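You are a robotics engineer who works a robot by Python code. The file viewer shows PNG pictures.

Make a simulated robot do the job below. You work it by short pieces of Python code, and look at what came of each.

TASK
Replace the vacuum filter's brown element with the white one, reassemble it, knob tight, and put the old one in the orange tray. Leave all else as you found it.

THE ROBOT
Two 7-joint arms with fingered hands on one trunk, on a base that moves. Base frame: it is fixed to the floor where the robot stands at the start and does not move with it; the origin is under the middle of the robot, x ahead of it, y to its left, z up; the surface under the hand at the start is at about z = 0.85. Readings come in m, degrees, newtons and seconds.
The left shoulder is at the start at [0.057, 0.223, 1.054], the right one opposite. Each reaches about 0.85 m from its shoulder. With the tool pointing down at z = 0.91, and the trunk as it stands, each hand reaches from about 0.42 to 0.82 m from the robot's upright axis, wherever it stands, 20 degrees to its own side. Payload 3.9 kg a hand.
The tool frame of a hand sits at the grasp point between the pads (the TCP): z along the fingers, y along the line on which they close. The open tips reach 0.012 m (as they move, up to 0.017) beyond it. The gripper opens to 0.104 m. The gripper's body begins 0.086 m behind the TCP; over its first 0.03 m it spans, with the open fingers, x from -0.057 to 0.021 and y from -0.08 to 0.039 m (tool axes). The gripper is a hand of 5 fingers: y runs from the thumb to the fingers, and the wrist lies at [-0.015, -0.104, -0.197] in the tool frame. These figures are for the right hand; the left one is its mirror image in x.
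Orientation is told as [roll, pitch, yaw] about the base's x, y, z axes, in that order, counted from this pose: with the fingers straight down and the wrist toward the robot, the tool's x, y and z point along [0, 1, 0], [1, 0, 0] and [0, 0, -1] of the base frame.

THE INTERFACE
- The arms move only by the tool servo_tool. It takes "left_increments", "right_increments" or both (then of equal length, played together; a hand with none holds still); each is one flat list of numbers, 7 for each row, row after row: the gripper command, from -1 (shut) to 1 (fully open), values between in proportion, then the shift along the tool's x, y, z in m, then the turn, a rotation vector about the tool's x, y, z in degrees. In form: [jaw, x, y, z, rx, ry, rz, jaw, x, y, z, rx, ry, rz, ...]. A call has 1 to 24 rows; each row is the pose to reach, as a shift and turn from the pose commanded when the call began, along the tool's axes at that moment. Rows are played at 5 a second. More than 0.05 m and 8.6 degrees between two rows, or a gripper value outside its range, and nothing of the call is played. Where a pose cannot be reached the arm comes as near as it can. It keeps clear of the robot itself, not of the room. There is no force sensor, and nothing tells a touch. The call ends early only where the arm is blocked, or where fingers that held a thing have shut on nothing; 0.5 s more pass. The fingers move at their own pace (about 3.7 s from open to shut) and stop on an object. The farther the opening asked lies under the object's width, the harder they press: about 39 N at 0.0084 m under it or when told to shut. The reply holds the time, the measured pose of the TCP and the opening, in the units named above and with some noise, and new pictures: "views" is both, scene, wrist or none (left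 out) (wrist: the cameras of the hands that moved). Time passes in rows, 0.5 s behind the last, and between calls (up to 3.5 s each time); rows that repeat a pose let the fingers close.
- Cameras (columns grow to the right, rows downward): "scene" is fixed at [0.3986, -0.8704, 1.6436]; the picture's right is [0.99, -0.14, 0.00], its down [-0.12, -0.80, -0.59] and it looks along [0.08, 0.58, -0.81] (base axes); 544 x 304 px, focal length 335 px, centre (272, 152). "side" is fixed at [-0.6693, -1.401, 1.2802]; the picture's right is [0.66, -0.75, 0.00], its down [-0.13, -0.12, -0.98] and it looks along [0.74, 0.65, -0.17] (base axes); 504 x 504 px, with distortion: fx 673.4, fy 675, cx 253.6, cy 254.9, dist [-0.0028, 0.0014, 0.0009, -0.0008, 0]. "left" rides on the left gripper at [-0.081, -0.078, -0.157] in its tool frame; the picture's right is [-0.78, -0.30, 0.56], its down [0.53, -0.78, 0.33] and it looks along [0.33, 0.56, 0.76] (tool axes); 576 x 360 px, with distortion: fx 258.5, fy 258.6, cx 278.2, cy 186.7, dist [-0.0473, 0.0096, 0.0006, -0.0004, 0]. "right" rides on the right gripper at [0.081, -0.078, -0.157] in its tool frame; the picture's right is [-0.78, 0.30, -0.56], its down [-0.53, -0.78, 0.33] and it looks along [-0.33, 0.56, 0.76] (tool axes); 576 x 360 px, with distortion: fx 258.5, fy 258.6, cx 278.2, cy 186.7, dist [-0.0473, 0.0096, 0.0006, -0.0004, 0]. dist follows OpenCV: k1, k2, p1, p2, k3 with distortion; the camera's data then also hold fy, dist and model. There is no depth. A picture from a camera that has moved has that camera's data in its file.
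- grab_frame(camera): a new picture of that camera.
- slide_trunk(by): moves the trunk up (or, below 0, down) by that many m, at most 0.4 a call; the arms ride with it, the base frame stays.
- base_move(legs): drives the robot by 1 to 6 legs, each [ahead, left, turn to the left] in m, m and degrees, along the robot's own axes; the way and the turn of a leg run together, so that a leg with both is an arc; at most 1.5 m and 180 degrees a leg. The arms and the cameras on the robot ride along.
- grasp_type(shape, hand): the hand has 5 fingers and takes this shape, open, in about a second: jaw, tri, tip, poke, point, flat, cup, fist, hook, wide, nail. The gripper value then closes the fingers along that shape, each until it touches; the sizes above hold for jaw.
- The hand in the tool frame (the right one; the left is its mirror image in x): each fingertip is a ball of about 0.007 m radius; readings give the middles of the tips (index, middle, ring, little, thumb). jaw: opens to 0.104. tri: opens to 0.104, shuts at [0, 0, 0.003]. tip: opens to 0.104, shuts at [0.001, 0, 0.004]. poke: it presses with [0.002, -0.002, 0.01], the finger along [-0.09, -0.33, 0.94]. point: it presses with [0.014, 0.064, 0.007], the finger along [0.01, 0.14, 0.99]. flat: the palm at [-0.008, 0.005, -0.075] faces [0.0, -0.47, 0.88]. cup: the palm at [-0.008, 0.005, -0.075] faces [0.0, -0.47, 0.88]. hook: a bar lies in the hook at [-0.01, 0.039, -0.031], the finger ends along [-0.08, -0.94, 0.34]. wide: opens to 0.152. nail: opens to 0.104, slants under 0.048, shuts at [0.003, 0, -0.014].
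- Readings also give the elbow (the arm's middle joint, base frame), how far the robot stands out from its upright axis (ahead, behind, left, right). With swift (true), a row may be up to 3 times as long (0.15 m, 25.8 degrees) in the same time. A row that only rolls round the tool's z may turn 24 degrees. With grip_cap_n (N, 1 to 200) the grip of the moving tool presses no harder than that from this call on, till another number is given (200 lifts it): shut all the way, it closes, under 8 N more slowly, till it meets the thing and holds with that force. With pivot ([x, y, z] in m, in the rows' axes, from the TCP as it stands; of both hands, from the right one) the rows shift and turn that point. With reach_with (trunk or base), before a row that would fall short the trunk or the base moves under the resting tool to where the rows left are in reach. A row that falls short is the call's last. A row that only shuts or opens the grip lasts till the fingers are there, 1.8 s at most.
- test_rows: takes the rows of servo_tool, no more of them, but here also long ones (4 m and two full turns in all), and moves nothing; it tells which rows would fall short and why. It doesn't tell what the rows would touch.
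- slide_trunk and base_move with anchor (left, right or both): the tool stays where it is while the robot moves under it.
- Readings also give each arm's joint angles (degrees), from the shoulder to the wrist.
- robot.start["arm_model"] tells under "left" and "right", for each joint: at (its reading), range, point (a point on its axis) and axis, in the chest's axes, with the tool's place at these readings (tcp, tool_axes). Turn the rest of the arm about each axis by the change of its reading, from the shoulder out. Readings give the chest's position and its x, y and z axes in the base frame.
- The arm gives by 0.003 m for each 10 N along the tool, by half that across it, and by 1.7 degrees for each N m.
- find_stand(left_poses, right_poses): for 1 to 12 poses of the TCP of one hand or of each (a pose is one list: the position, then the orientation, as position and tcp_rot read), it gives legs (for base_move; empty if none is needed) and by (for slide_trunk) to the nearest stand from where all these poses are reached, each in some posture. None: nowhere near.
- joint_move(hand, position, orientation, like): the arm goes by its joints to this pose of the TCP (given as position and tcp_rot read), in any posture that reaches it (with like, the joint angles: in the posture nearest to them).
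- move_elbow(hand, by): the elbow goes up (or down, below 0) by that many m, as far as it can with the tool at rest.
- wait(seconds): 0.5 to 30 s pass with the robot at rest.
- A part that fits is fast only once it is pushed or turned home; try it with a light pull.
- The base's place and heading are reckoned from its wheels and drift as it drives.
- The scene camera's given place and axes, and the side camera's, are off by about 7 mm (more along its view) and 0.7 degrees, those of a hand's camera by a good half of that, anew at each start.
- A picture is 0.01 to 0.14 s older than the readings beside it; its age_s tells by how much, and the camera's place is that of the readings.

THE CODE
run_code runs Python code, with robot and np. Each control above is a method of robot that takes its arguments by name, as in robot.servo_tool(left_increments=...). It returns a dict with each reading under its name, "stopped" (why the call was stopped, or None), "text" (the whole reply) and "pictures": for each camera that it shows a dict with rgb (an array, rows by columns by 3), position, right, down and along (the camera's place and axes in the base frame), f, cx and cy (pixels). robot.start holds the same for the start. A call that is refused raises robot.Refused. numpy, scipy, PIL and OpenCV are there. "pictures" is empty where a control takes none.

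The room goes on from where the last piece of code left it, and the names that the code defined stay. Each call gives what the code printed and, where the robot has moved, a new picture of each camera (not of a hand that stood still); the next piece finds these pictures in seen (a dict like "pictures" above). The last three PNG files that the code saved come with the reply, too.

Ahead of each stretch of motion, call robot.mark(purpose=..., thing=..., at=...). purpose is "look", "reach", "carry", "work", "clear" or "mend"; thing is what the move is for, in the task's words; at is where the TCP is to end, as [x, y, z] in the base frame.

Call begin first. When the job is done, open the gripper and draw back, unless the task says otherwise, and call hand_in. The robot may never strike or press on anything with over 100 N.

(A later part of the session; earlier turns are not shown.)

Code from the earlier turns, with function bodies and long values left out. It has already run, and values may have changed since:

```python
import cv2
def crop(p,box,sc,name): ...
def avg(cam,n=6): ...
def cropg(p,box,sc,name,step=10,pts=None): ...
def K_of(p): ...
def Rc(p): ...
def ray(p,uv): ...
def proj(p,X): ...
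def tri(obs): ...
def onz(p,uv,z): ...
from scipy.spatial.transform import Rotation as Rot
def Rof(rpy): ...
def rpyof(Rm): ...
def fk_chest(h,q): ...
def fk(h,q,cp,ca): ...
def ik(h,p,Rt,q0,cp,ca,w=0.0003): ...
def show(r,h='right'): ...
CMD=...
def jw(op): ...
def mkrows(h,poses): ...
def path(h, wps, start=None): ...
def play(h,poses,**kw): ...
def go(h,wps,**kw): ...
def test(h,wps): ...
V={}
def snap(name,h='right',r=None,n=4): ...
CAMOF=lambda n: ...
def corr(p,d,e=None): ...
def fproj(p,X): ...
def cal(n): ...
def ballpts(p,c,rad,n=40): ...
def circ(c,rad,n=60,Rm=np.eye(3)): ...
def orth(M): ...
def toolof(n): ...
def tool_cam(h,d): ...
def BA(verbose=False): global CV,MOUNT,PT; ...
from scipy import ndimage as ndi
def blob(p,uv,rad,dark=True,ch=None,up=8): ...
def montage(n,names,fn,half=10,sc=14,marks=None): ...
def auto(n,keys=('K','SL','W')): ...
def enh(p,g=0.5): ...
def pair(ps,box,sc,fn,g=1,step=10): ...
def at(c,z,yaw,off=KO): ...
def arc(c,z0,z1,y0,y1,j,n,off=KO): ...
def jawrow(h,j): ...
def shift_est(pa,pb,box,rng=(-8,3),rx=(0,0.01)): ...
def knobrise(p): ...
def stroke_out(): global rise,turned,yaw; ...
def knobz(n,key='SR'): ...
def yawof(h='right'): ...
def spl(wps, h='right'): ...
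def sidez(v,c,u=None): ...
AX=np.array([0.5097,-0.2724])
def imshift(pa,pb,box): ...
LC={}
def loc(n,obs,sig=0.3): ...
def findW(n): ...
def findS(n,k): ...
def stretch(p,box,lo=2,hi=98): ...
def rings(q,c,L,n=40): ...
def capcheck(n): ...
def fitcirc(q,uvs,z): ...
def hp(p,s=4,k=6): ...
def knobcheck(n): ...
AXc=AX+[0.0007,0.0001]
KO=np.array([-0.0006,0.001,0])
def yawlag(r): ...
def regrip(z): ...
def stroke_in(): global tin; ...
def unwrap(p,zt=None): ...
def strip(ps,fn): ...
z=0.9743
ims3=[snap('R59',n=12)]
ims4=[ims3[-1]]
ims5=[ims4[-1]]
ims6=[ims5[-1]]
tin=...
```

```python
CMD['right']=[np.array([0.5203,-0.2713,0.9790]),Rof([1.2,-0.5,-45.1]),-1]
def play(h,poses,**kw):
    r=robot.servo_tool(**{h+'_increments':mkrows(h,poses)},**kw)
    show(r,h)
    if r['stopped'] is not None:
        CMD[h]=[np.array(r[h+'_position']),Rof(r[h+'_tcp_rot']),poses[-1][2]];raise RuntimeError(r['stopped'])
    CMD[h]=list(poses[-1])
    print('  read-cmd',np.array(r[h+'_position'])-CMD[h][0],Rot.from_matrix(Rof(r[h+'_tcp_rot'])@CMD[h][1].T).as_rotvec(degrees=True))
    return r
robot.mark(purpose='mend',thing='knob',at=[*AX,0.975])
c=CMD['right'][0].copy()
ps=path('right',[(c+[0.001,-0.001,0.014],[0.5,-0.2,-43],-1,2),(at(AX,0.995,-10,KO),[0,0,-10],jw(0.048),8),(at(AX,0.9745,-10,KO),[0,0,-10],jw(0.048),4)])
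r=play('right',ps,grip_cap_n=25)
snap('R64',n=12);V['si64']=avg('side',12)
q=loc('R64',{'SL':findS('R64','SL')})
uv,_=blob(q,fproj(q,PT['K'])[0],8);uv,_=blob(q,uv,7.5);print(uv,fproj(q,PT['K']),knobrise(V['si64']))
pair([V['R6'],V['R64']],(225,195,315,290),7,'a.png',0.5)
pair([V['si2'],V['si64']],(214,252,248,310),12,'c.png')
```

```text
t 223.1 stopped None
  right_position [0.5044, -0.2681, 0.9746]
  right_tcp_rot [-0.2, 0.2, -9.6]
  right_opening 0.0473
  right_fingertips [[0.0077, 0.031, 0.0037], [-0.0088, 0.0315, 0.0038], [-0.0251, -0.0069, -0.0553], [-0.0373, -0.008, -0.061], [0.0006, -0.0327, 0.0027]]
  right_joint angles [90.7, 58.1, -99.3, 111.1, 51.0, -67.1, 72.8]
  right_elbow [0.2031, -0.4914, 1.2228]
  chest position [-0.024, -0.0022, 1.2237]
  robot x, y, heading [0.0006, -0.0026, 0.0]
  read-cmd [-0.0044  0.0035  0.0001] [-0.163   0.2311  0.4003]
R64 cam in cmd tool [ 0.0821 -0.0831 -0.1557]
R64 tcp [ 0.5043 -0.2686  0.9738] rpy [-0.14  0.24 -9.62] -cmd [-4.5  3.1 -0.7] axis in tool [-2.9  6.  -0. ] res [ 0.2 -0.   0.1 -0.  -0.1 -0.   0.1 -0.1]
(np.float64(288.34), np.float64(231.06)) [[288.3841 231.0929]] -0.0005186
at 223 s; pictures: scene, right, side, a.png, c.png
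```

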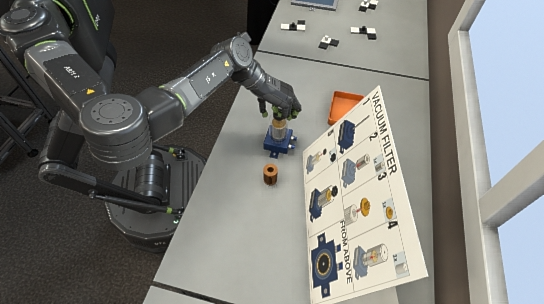

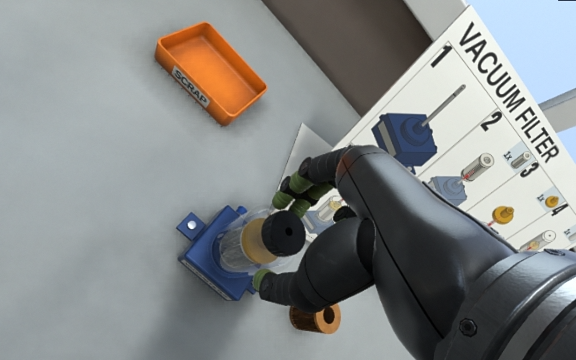

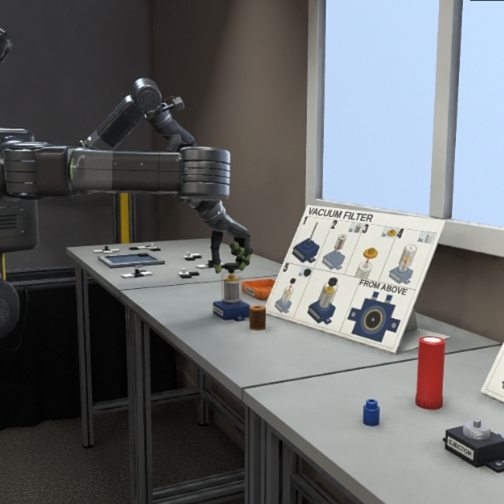

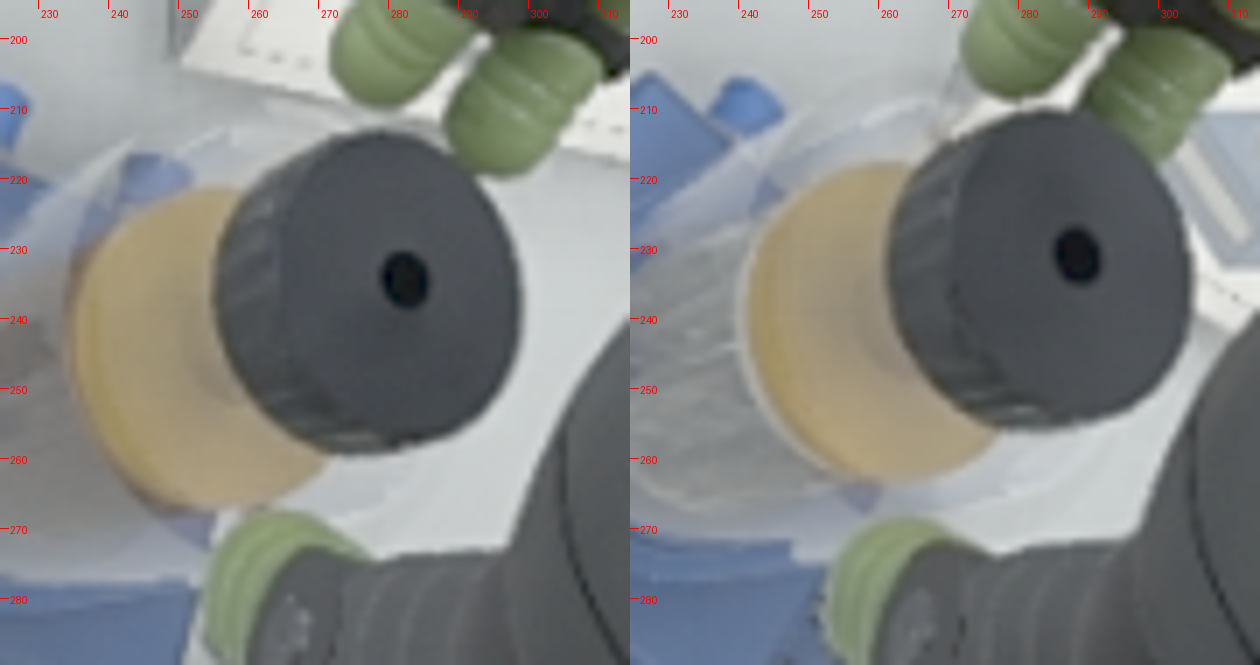

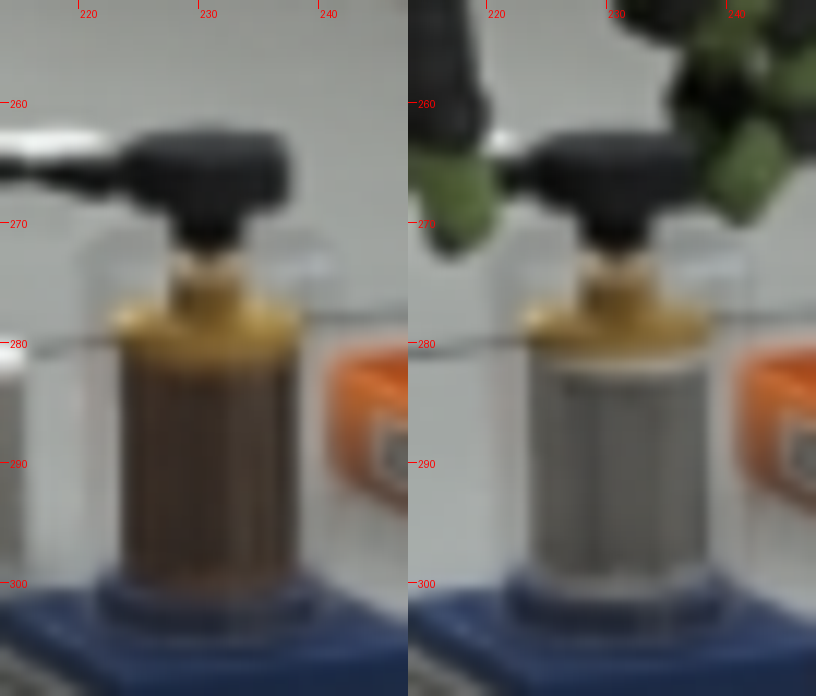

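```python
CMD['right']=[np.array([0.5043,-0.2686,0.9740]),Rof([-0.15,0.22,-9.6]),jw(0.048)]
z=0.9755;KO=np.array([0,0.0005,0])
r=play('right',[(at(AX,z,-10,KO),Rof([0,0,-10]),jw(0.044)),(at(AX,z,-10,KO),Rof([0,0,-10]),-1)])
print('lag',yawlag(r));ims7=[snap('R65',n=12)]
for k in range(2):
    y=yawof()
    r=play('right',arc(AX,z,z,y,y-7,-1,2,KO))
    print('lag',yawlag(r));ims7.append(snap('R66',n=12));print(rpyof(toolof('R66')[1]))
strip(ims7,'b.png')
pair(ims7,(240,195,315,290),6.5,'a.png',0.5)
```

```text
t 224.9 stopped None
  right_position [0.509, -0.2731, 0.9757]
  right_tcp_rot [-0.1, 0.2, -10.2]
  right_opening 0.0235
  right_fingertips [[0.0101, 0.0197, 0.0039], [-0.0094, 0.0183, 0.0032], [-0.0254, -0.0064, -0.061], [-0.0364, -0.0074, -0.0665], [0.0014, -0.02, 0.0031]]
  right_joint angles [90.7, 58.0, -99.1, 110.0, 51.6, -67.1, 72.3]
  right_elbow [0.2036, -0.4898, 1.218]
  chest position [-0.0243, -0.0023, 1.2238]
  robot x, y, heading [0.0006, -0.0026, 0.0]
  read-cmd [-0.0002 -0.0008  0.0002] [-0.0634  0.2144 -0.1998]
lag -0.20000000000000107
R65 cam in cmd tool [ 0.0818 -0.0761 -0.1566]
t 225.9 stopped None
  right_position [0.5098, -0.272, 0.9754]
  right_tcp_rot [0.0, 0.3, -17.0]
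  right_opening 0.0222
  right_fingertips [[0.01, 0.0184, 0.0046], [-0.0083, 0.0194, 0.004], [-0.0247, -0.0036, -0.0661], [-0.0372, -0.0062, -0.0695], [-0.0017, -0.0194, 0.0027]]
  right_joint angles [90.2, 56.3, -98.5, 110.1, 50.0, -72.2, 79.7]
  right_elbow [0.2117, -0.486, 1.2187]
  chest position [-0.0242, -0.0019, 1.2237]
  robot x, y, heading [0.0006, -0.0026, 0.0]
  read-cmd [ 0.0006  0.0003 -0.0001] [0.0877 0.2869 0.    ]
lag 0.0
R66 cam in cmd tool [ 0.0801 -0.0783 -0.1557]
[  0.0216   0.251  -17.0192]
t 226.7 stopped None
  right_position [0.5101, -0.2708, 0.9754]
  right_tcp_rot [0.2, -0.1, -23.4]
  right_opening 0.0219
  right_fingertips [[0.0109, 0.0182, 0.0045], [-0.0091, 0.0194, 0.0035], [-0.0247, -0.0036, -0.0661], [-0.0372, -0.0062, -0.0695], [-0.0032, -0.0203, 0.0038]]
  right_joint angles [92.0, 54.5, -100.2, 110.2, 49.8, -76.2, 87.0]
  right_elbow [0.2223, -0.4784, 1.2223]
  chest position [-0.0244, -0.0013, 1.221]
  robot x, y, heading [0.0006, -0.0026, 0.0]
  read-cmd [ 0.0009  0.0014 -0.0001] [ 0.1429 -0.172   0.6002]
lag 0.600000000000005
R66 cam in cmd tool [ 0.0804 -0.0794 -0.1571]
[  0.3397  -0.0397 -23.3981]
N 19 3.75 {24: (np.float64(1.88), 6.7), 30: (np.float64(0.72), 1.2), 32: (np.float64(0.42), 1.2), 36: (np.float64(0.64), 1.9)}
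N 19 2.94 {24: (np.float64(1.3), 2.1), 30: (np.float64(0.76), 5.5), 32: (np.float64(0.69), 5.3), 36: (np.float64(0.51), 4.6)}
N 20 2.85 {24: (np.float64(2.01), -3.9), 30: (np.float64(1.19), -1.4), 32: (np.float64(1.27), -1.4), 36: (np.float64(1.02), -1.8)}
at 227 s; pictures: scene, right, side, b.png, a.png
```

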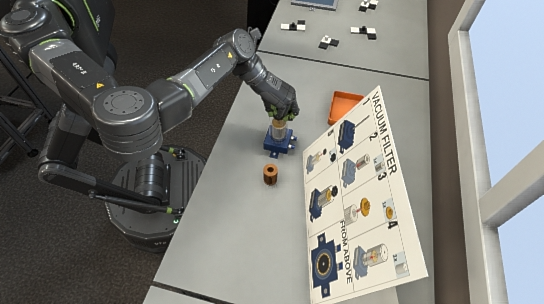

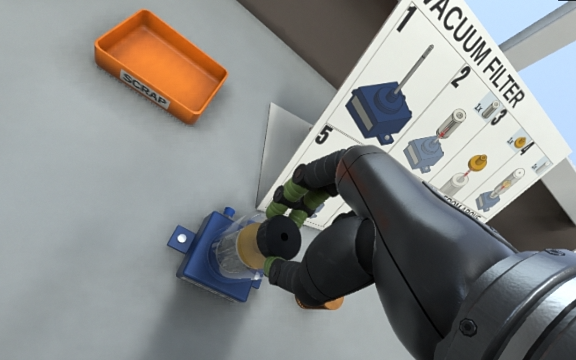

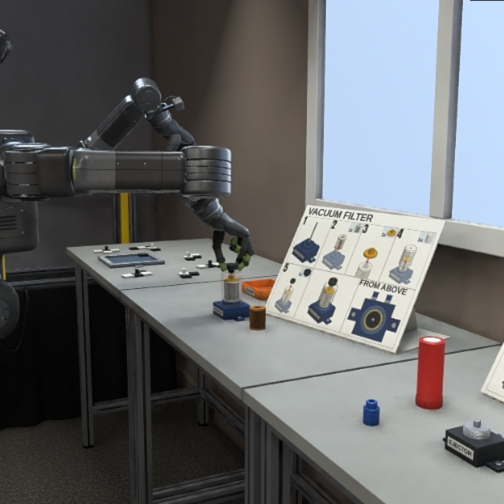

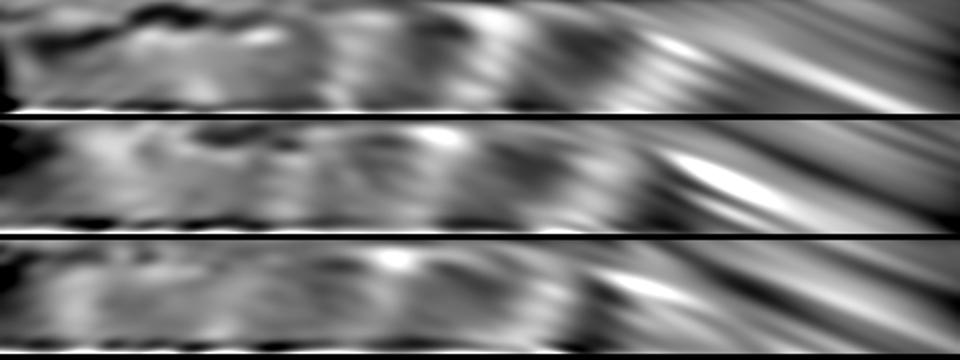

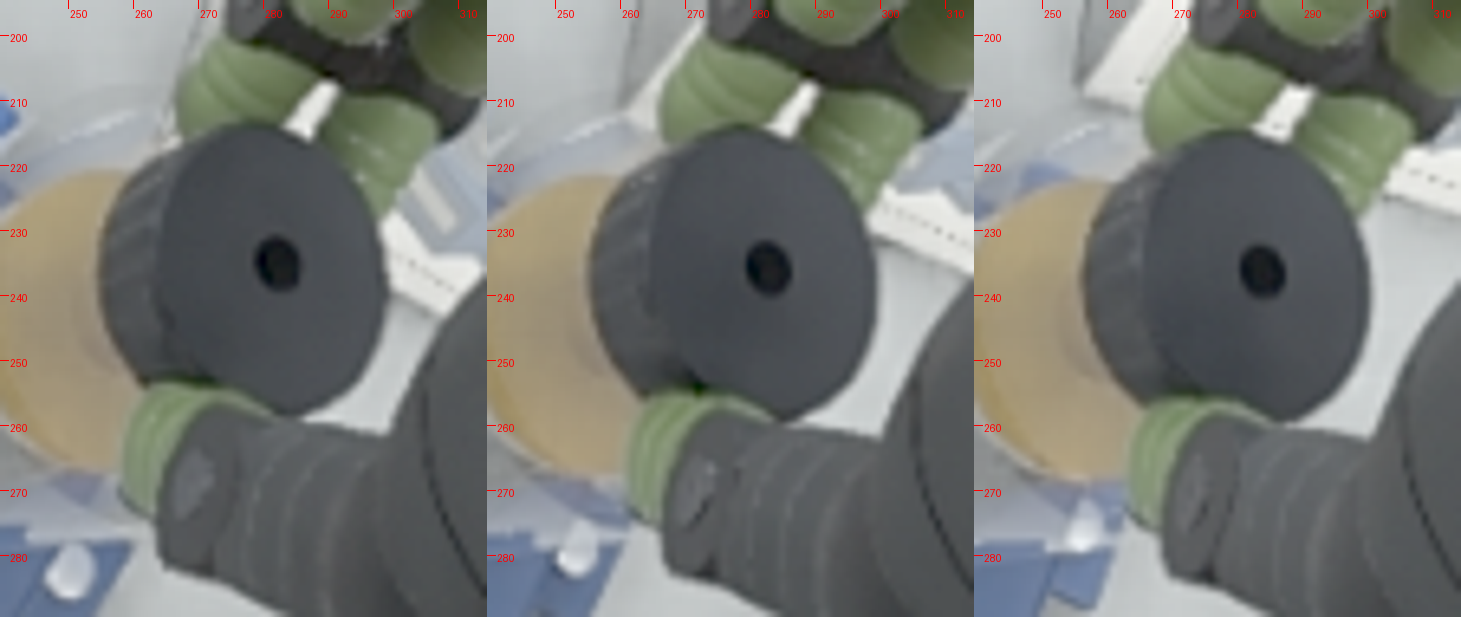

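```python
q=LC['R50'];uv,_=blob(q,(76,255),20);uv,_=blob(q,uv,20);OP=onz(q,uv,0.899);print('brown',uv,OP)
robot.mark(purpose='clear',thing='knob',at=[*AX,1.0])
c=CMD['right'][0].copy()
r=play('right',jawrow('right',jw(0.05))+spl([([c[0],c[1],1.005],-20,jw(0.056),2)]))
snap('R67',n=8);V['si67']=avg('side',12);q=loc('R67',{'SL':findS('R67','SL')})
print(knobrise(V['si67']))
def traymask(p):
    g=p['rgb'].astype(float);m=(g[:,:,0]>110)&(g[:,:,0]>1.45*g[:,:,1])&(g[:,:,0]>2.2*g[:,:,2])
    lab,n=ndi.label(m);k=np.argmax(ndi.sum(m,lab,range(1,n+1)))+1;return lab==k
for n in ['R67','R28','R42']:
    m=traymask(LC[n]);cs,_=cv2.findContours(m.astype(np.uint8),cv2.RETR_EXTERNAL,cv2.CHAIN_APPROX_NONE);h=cv2.convexHull(cs[0])[:,0]
    for zz in [0.878,0.85]:
        print(n,zz,cv2.minAreaRect(np.array([onz(LC[n],u,zz)[:2] for u in h],np.float32)*1000))
for tp in [[0.738,-0.187],[0.725,-0.19]]:
    for y in [0,-10]:
        rr=robot.test_rows(right_increments=mkrows('right',[(np.r_[OP[:2],0.892],Rof([0,0,0]),0),(np.array([0.52,-0.30,1.04]),Rof([0,0,0]),0),(np.r_[tp,0.95],Rof([0,0,y]),0),(np.r_[tp,0.894],Rof([0,0,y]),0)]));print(tp,y,rr['text'].split('\n')[0])
```

```text
brown (np.float64(74.02), np.float64(255.34)) [ 0.469  -0.3956  0.899 ]
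max step 0.015 2.0 rows 2
t 228.7 stopped None
  right_position [0.5096, -0.2735, 1.0055]
  right_tcp_rot [0.3, 0.0, -20.0]
  right_opening 0.055
  right_fingertips [[0.0094, 0.035, 0.0049], [-0.0094, 0.0335, 0.0042], [-0.0253, -0.0069, -0.0559], [-0.0359, -0.008, -0.0624], [0.0003, -0.0357, 0.0026]]
  right_joint angles [94.7, 56.1, -98.0, 110.7, 53.6, -76.3, 80.8]
  right_elbow [0.2127, -0.4848, 1.2323]
  chest position [-0.024, -0.0019, 1.2204]
  robot x, y, heading [0.0006, -0.0026, 0.0]
  read-cmd [ 0.0004 -0.0013  0.0005] [ 0.2819 -0.1026  0.    ]
R67 cam in cmd tool [ 0.0784 -0.0764 -0.1591]
R67 tcp [ 0.5096 -0.2731  1.0058] rpy [  0.31   0.09 -19.96] -cmd [ 0.3 -0.9  0.8] axis in tool [ 0.7 -0.1  0. ] res [-0.6  1.2 -0.4  0.4  0.2  0.1 -0.7  0.2]
-0.0005679999999999999
R67 0.878 ((733.976806640625, -184.24168395996094), (130.83004760742188, 111.32746887207031), 67.32813262939453)
R67 0.85 ((760.1299438476562, -185.94752502441406), (143.52392578125, 122.12903594970703), 67.32809448242188)
R28 0.878 ((732.3232421875, -186.0281982421875), (134.37440490722656, 111.779541015625), 67.0215835571289)
R28 0.85 ((762.0056762695312, -182.80532836914062), (146.60379028320312, 121.95263671875), 67.02167510986328)
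R42 0.878 ((734.379150390625, -186.32952880859375), (134.03439331054688, 110.35808563232422), 66.98126983642578)
R42 0.85 ((761.578369140625, -183.6785888671875), (145.13270568847656, 119.49588775634766), 66.98128509521484)
[0.738, -0.187] 0 every row is in reach
[0.738, -0.187] -10 every row is in reach
[0.725, -0.19] 0 every row is in reach
[0.725, -0.19] -10 every row is in reach
at 229 s; pictures: scene, right, side
```

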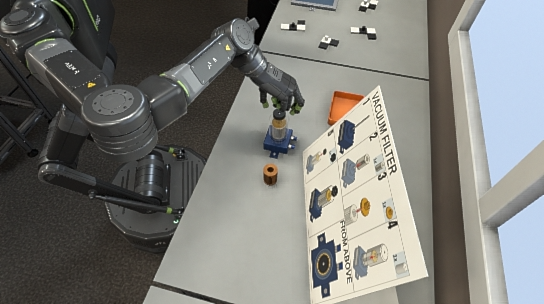

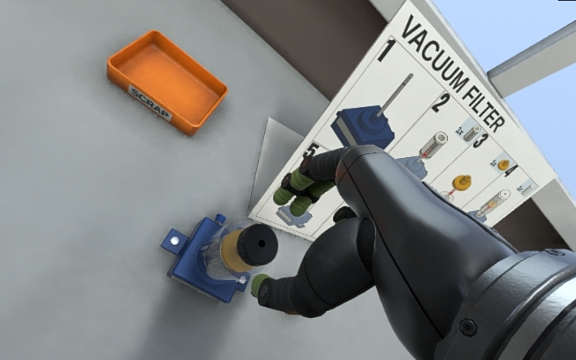

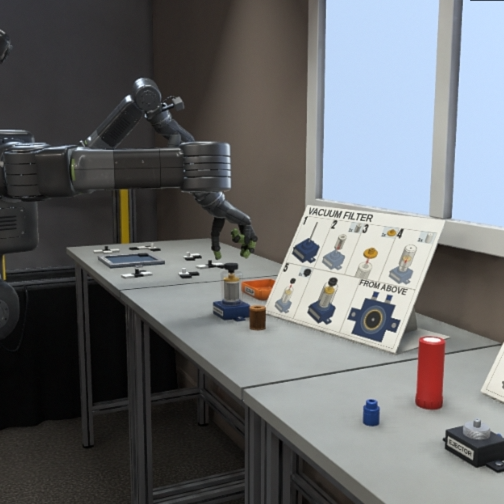

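```python
robot.mark(purpose='reach',thing='old brown element',at=[*OP[:2],0.892])
r=play('right',spl([([0.483,-0.355,0.99],-2,jw(0.056),3),([*OP[:2],0.925],10,jw(0.056),3),([*OP[:2],0.8915],10,jw(0.054),3)]))
snap('R68');q=loc('R68',{'SR':findS('R68','SR')})
u0=fproj(q,OP)[0];uv,_=blob(q,u0,17);uv,_=blob(q,uv,17);X=onz(q,uv,0.899);d=q['Rt'].T@(X-q['tcp']);print(uv,u0,'in tool',d)
cropg(enh(q,.8),(215,190,325,295),7,'a.png',pts=[uv])
cropg(V['R67'],(95,20,240,145),6,'b.png');cropg(V['R28'],(220,85,310,175),8,'c.png')
```

```text
max step 0.034 6.7 rows 9
t 230.9 stopped None
  right_position [0.4678, -0.3964, 0.8913]
  right_tcp_rot [0.0, 0.1, 9.9]
  right_opening 0.0543
  right_fingertips [[0.0089, 0.034, 0.0032], [-0.0094, 0.0356, 0.0042], [-0.0253, -0.0069, -0.0559], [-0.0359, -0.008, -0.0624], [0.0004, -0.0352, 0.0034]]
  right_joint angles [83.4, 76.3, -105.5, 102.0, 64.3, -34.2, 29.8]
  right_elbow [0.1081, -0.5359, 1.205]
  chest position [-0.0259, -0.0019, 1.2223]
  robot x, y, heading [0.0006, -0.0026, 0.0]
  read-cmd [-0.0012 -0.0008 -0.0002] [-0.0173  0.0985 -0.1   ]
R68 cam in cmd tool [ 0.0805 -0.0787 -0.1575]
R68 tcp [ 0.4676 -0.3967  0.8914] rpy [-0.03  0.16  9.85] -cmd [-1.4 -1.1 -0.1] axis in tool [115.3  62.7  -0.2] res [-0.2 -0.5 -0.2 -0.1  0.   0.   0.1  0.2]
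(np.float64(284.1), np.float64(233.48)) [284.726  233.3151] in tool [ 0.0013  0.0012 -0.0076]
at 231 s; pictures: scene, right, side, a.png, b.png, c.png
```

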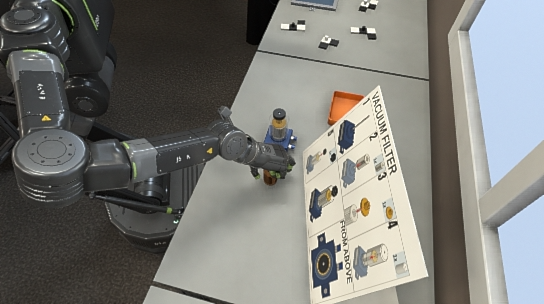

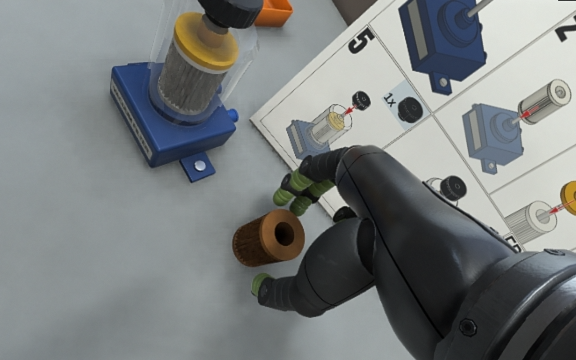

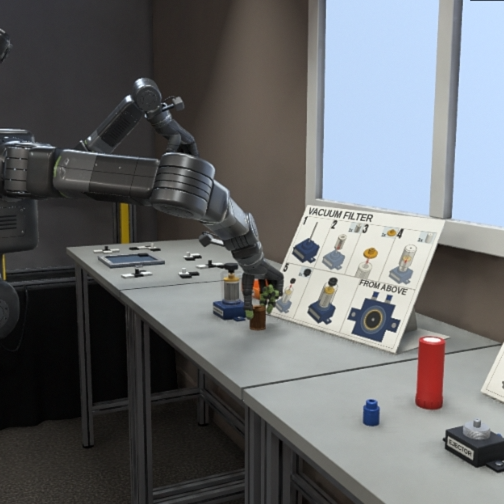

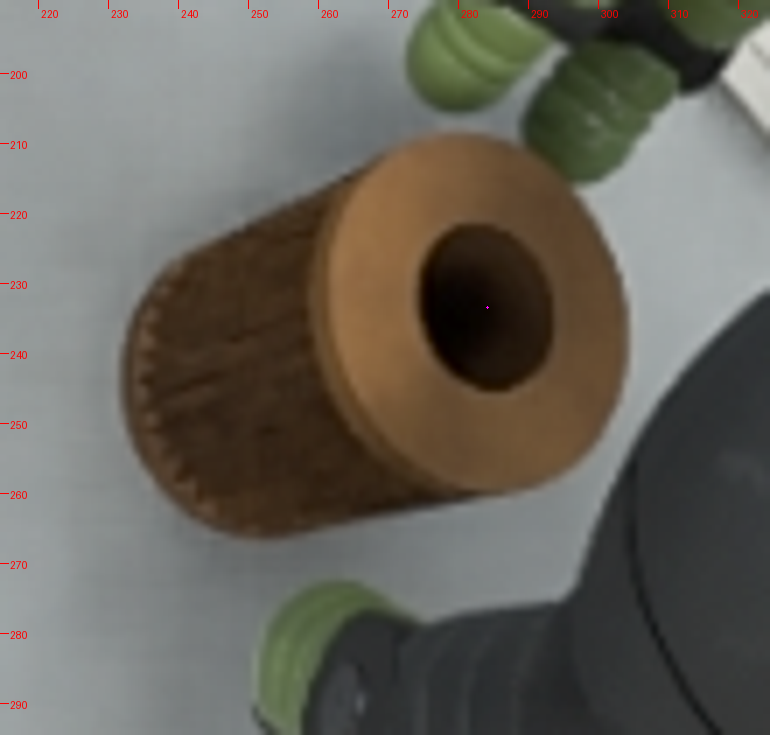

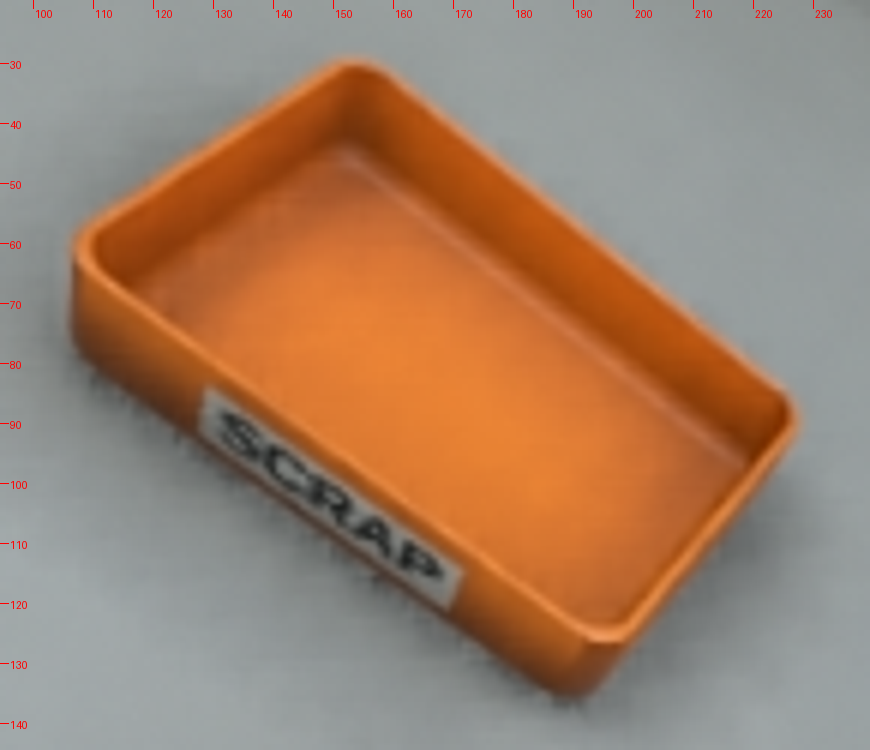

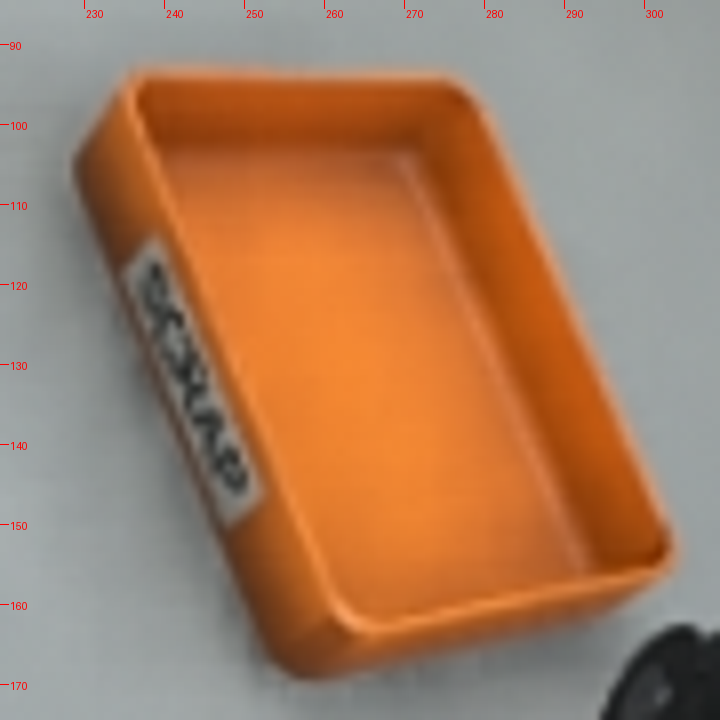

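```python
q=LC['R67'];nrm=np.array([0.921,-0.39,0]);B=onz(q,(150,107.5),0.8495);o,dd=ray(q,(150,96));Xr=o+dd*((B-o)@nrm)/(dd@nrm);print('rim z',Xr[2])
TC=np.mean([onz(q,u,Xr[2]) for u in [(107,61),(154,29),(227.5,89),(195,126.5)]],0);print('tray',TC)
c=CMD['right'][0]+CMD['right'][1]@[0.0013,0.0012,0]
r=play('right',[(c,CMD['right'][1],jw(0.044)),(c,CMD['right'][1],-1)],grip_cap_n=12)
TP=TC[:2]-[0.003,0]
robot.mark(purpose='carry',thing='old brown element',at=[*TP,0.894])
w=spl([(c+[0.002,0.003,0.05],10,-1,2),([0.495,-0.335,1.035],8,-1,3),([0.59,-0.23,1.035],5,-1,4),([TP[0]-0.008,TP[1],0.945],0,-1,5),([*TP,0.903],0,-1,3),([*TP,0.8945],0,-1,2)])
print(robot.test_rows(right_increments=mkrows('right',w))['text'])
r=play('right',w)
snap('R69');V['si69']=avg('side',8)
cropg(V['R69'],(170,150,350,330),5,'a.png')
pair([V['si67'],V['si69']],(225,255,285,315),10,'b.png')
```

```text
rim z 0.8703801118997081
tray [ 0.7477 -0.186   0.8704]
t 232.8 stopped None
  right_position [0.4702, -0.3938, 0.8922]
  right_tcp_rot [0.0, 0.1, 9.8]
  right_opening 0.0304
  right_fingertips [[0.009, 0.021, 0.0044], [-0.0093, 0.0207, 0.0033], [-0.0253, -0.0073, -0.0608], [-0.0355, -0.0069, -0.0675], [0.0004, -0.0246, 0.0024]]
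  right_joint angles [83.4, 76.0, -105.4, 101.9, 64.2, -34.3, 30.1]
  right_elbow [0.1082, -0.535, 1.2043]
  chest position [-0.0259, -0.0019, 1.2223]
  robot x, y, heading [0.0006, -0.0026, 0.0]
  read-cmd [0.0002 0.0003 0.0007] [-0.0172  0.0985 -0.2   ]
max step 0.045 1.3 rows 19
right hand would fall short: row 16, 17, 18, 19 (row 16: the arm is stretched; short by 0.007 m and 0.0 degrees; the last pose is in reach with the trunk moved by -0.05 m; with reach_with the robot looks for a place from which the rows are in reach)
right fingertips at the last pose, as now bent (base frame): [[0.766, -0.177, 0.891], [0.766, -0.195, 0.891], [0.738, -0.211, 0.956], [0.738, -0.222, 0.962], [0.72, -0.186, 0.892]]
t 237.2 stopped None
  right_position [0.7436, -0.1849, 0.9195]
  right_tcp_rot [-0.1, 0.2, 0.3]
  right_opening 0.031
  right_fingertips [[0.0075, 0.0211, 0.0042], [-0.0097, 0.0201, 0.0041], [-0.0241, -0.0048, -0.0661], [-0.0371, -0.0047, -0.071], [0.0004, -0.0246, 0.0024]]
  right_joint angles [81.6, -1.3, -89.0, 1.7, 85.8, -44.0, 4.1]
  right_elbow [0.3373, -0.197, 1.1682]
  chest position [-0.0237, -0.002, 1.2212]
  robot x, y, heading [0.0006, -0.0026, 0.0]
  read-cmd [-0.0011  0.0011  0.025 ] [-0.1005  0.1997  0.3002]
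R69 cam in cmd tool [ 0.0813 -0.08   -0.1834]
at 237 s; pictures: scene, right, side, a.png, b.png
```

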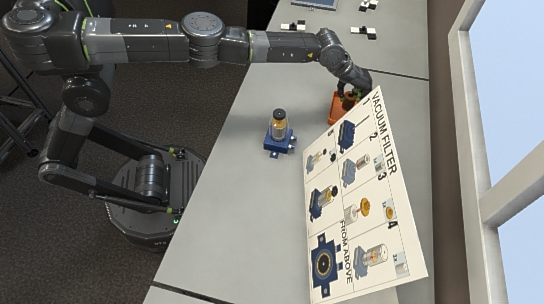

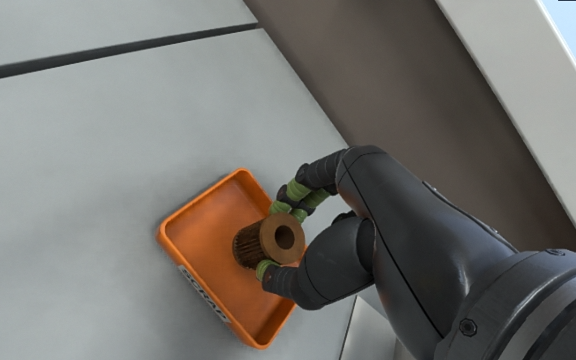

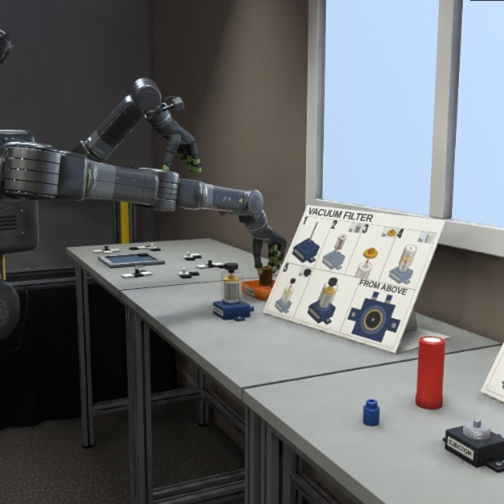

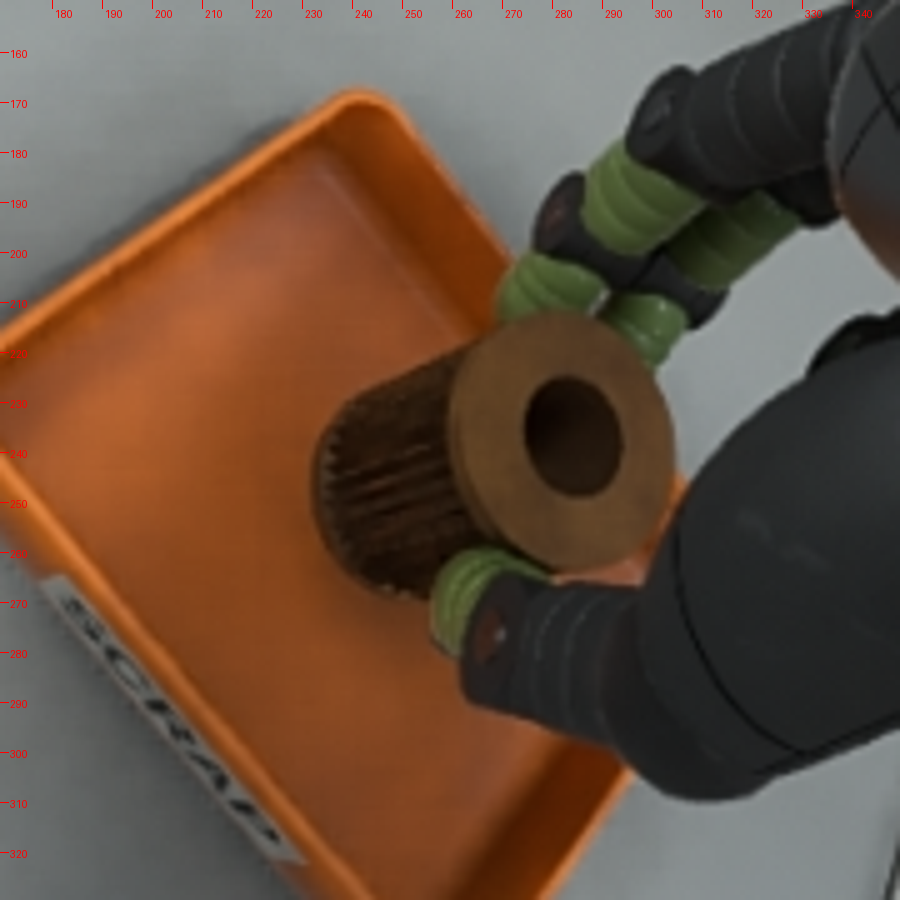

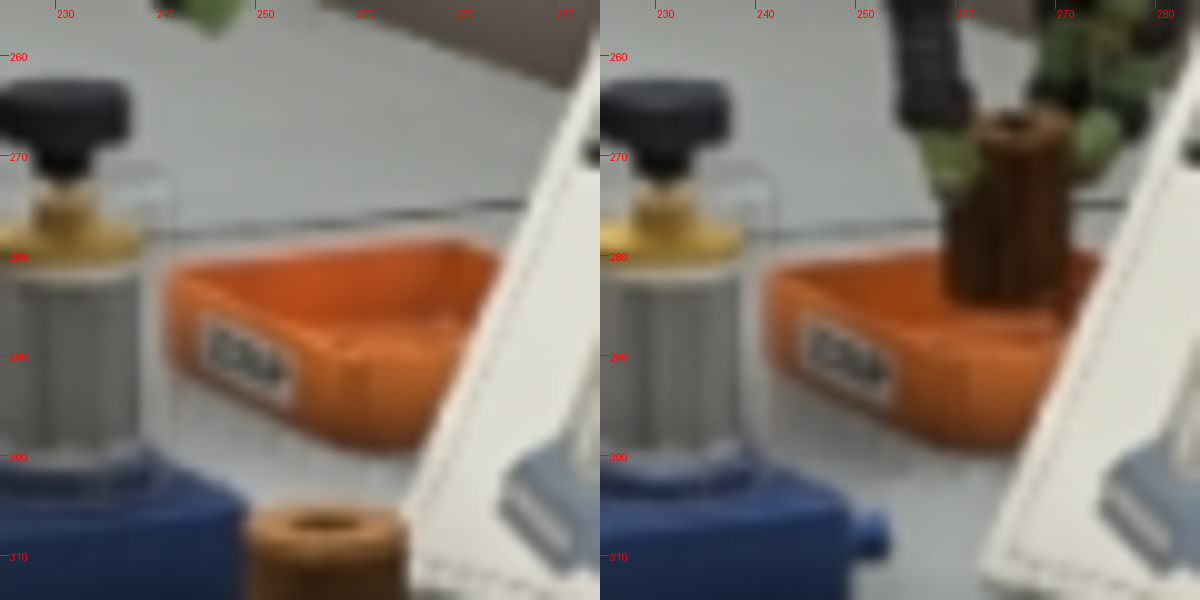

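```python
print(r['text'].split('\n')[-3:]);print([x[0] for x in w[14:]])
q=loc('R69',{})
for zz in [0.874,0.878]:
    print([onz(q,u,zz)[:2] for u in [(243,167),(156,233),(259,351)]],[onz(LC['R67'],u,zz)[:2] for u in [(154,29),(107,61),(195,126.5),(227.5,89)]])
CMD['right']=[q['tcp'].copy(),Rof([0,0,0]),-1]
w2=spl([([0.734,-0.187,0.906],0,-1,2),([0.732,-0.187,0.8945],0,-1,3)])
print(robot.test_rows(right_increments=mkrows('right',w2))['text'])
```

```text
['stands out: [0.801, 0.344, 0.283, 0.28]', 'chest position: [-0.0237, -0.002, 1.2212]', 'chest axes: [[0.9999, 0.0, -0.0157], [0.0, 1.0, 0.0007], [0.0157, -0.0007, 0.9999]]']
[array([ 0.7408, -0.186 ,  0.9286]), array([ 0.7436, -0.186 ,  0.9132]), array([ 0.7447, -0.186 ,  0.903 ]), array([ 0.7447, -0.186 ,  0.8973]), array([ 0.7447, -0.186 ,  0.8945])]
R69 tcp [ 0.7428 -0.1851  0.9199] rpy [-0.08  0.32  0.28] -cmd [-1.9  1.  25.4] axis in tool [ -86.2 -233.6    1.4] res [0. 0. 0. 0. 0. 0.]
[array([ 0.8101, -0.1463]), array([ 0.716 , -0.1104]), array([ 0.6708, -0.225 ])] [array([ 0.8129, -0.1452]), array([ 0.725 , -0.1098]), array([ 0.6759, -0.2253]), array([ 0.763 , -0.2628])]
[array([ 0.8073, -0.1454]), array([ 0.715 , -0.1102]), array([ 0.6707, -0.2226])] [array([ 0.8082, -0.1455]), array([ 0.7215, -0.1106]), array([ 0.673 , -0.2245]), array([ 0.7589, -0.2615])]
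max step 0.01 0.0 rows 5
every row is in reach
right fingertips at the last pose, as now bent (base frame): [[0.751, -0.18, 0.891], [0.75, -0.197, 0.891], [0.726, -0.213, 0.961], [0.725, -0.225, 0.966], [0.705, -0.188, 0.892]]
at 237 s; pictures: scene, side
```

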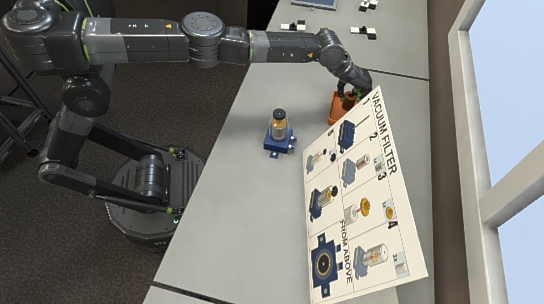

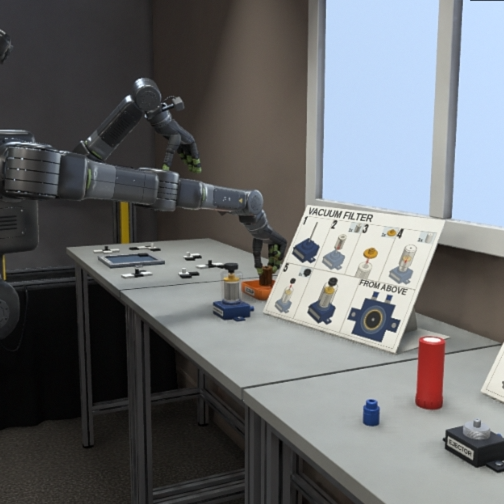

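```python
robot.mark(purpose='carry',thing='old brown element',at=[0.731,-0.187,0.894])
r=play('right',spl([([0.7345,-0.186,0.906],0,-1,2),([0.7335,-0.186,0.8935],0,-1,3)]))
snap('R70');V['si70']=avg('side',8);q=loc('R70',{})
cropg(enh(V['R70'],0.8),(170,150,350,330),5,'a.png')
pair([V['si67'],V['si70']],(225,255,285,315),10,'b.png')
```

```text
max step 0.009 0.0 rows 5
t 239.2 stopped None
  right_position [0.73, -0.1873, 0.8954]
  right_tcp_rot [-0.1, 0.2, 0.3]
  right_opening 0.0306
  right_fingertips [[0.0096, 0.0206, 0.0043], [-0.0097, 0.0201, 0.0041], [-0.0241, -0.0048, -0.0661], [-0.0371, -0.0047, -0.071], [0.0004, -0.0246, 0.0024]]
  right_joint angles [76.4, 10.0, -77.9, 25.5, 62.7, -46.1, 20.8]
  right_elbow [0.331, -0.2621, 1.1462]
  chest position [-0.0233, -0.001, 1.2213]
  robot x, y, heading [0.0006, -0.0026, 0.0]
  read-cmd [-0.0035 -0.0013  0.0019] [-0.1005  0.1997  0.3002]
R70 cam in cmd tool [ 0.0802 -0.0813 -0.1596]
R70 tcp [ 0.73   -0.1869  0.8957] rpy [-0.11  0.23  0.25] -cmd [-3.5 -0.9  2.2] axis in tool [ -84.5 -220.6    1.1] res [0. 0. 0. 0. 0. 0.]
at 239 s; pictures: scene, right, side, a.png, b.png
```

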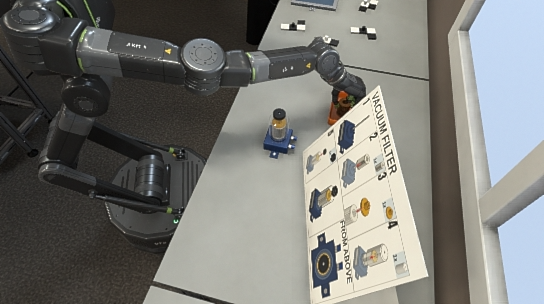

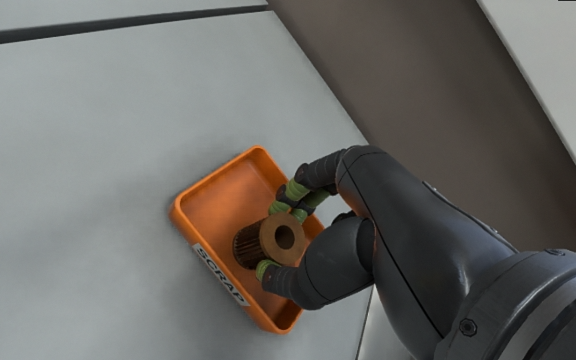

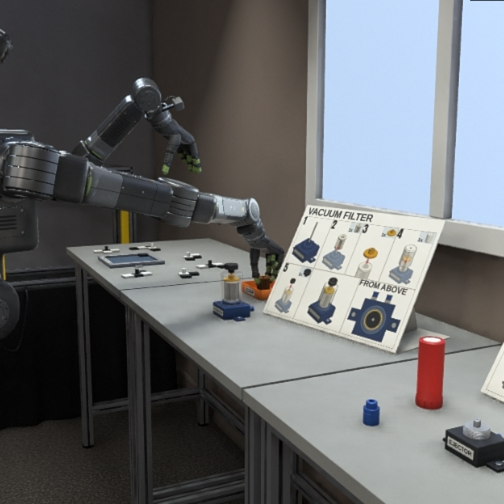

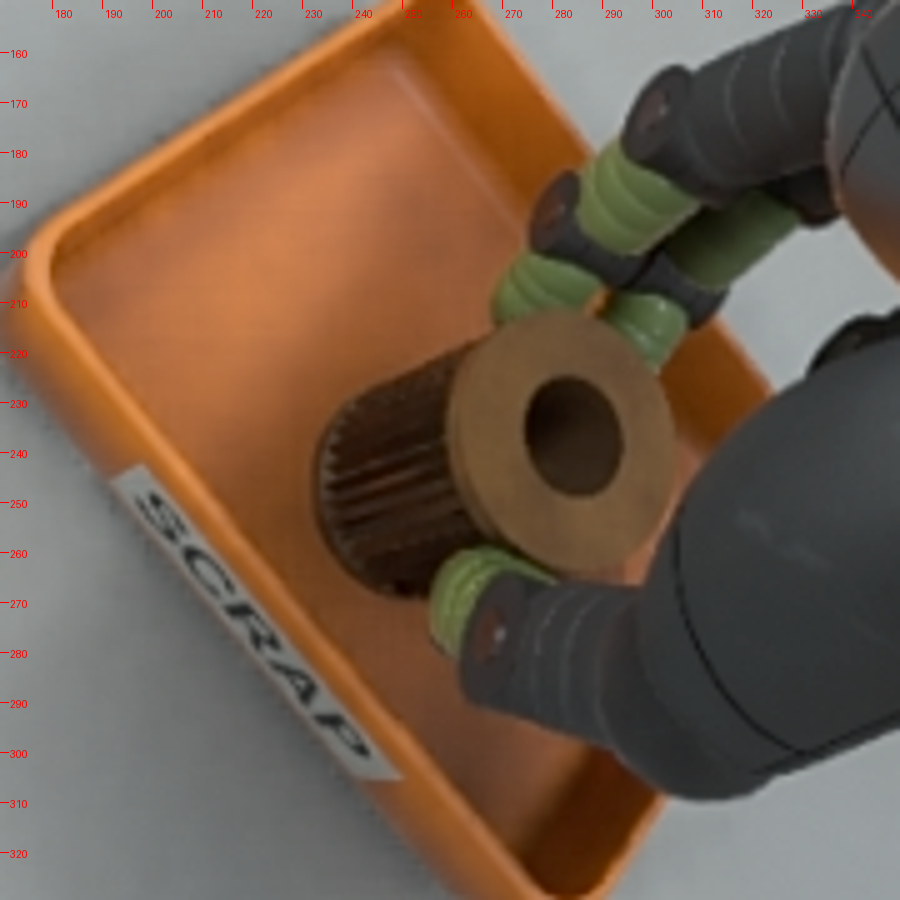

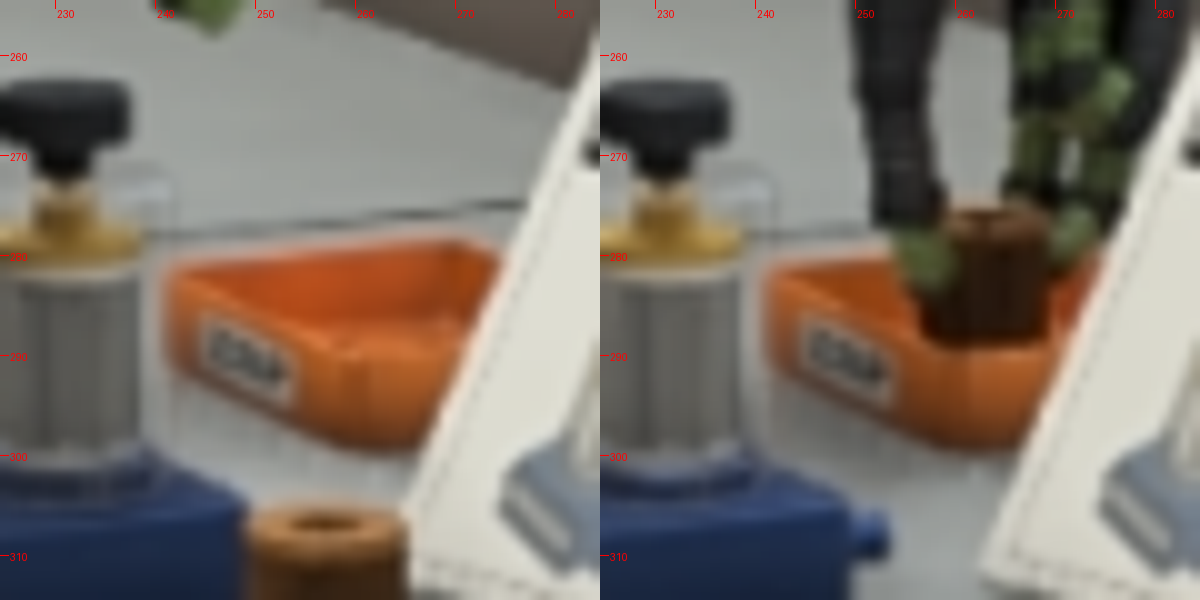

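```python
robot.mark(purpose='clear',thing='old brown element',at=[0.42,-0.34,1.09])
w=jawrow('right',jw(0.052))+spl([([0.732,-0.186,0.94],0,jw(0.054),3),([0.63,-0.21,1.05],0,1,4),([0.42,-0.34,1.09],0,1,7)])
tt=robot.test_rows(right_increments=mkrows('right',w))['text'];print(tt)
if tt.startswith('every'):
    r=play('right',w)
    snap('R71',n=8);V['si71']=avg('side',12);V['sc71']=avg('scene',8)
    print(knobrise(V['si71']),knobrise(V['si']))
    cropg(V['R71'],(90,0,290,240),4,'a.png')
    pair([V['si'],V['si71']],(195,250,280,330),9,'b.png')
    pair([V['sc'],V['sc71']],(220,0,440,304),3,'c.png',step=50)
```

```text
max step 0.046 0.0 rows 14
every row is in reach
right fingertips at the last pose, as now bent (base frame): [[0.439, -0.332, 1.087], [0.438, -0.35, 1.087], [0.414, -0.366, 1.157], [0.413, -0.378, 1.162], [0.393, -0.341, 1.088]]
t 244.5 stopped None
  right_position [0.4178, -0.3417, 1.0912]
  right_tcp_rot [-0.1, 0.3, 0.3]
  right_opening 0.0975
  right_fingertips [[0.0088, 0.0578, 0.0028], [-0.0079, 0.0594, 0.0037], [-0.0254, -0.0071, -0.0553], [-0.0369, -0.0088, -0.0617], [0.0001, -0.0604, 0.0009]]
  right_joint angles [84.5, 80.6, -69.0, 123.8, 72.1, -76.0, 43.9]
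  right_elbow [0.0868, -0.5455, 1.2233]
  chest position [-0.0238, -0.0021, 1.2208]
  robot x, y, heading [0.0006, -0.0026, 0.0]
  read-cmd [-0.0022 -0.0017  0.0012] [-0.1008  0.2997  0.3003]
R71 cam in cmd tool [ 0.0792 -0.08   -0.1589]
-0.0005679999999999999 -0.0004198
at 261 s; pictures: scene, right, side, a.png, b.png, c.png
```

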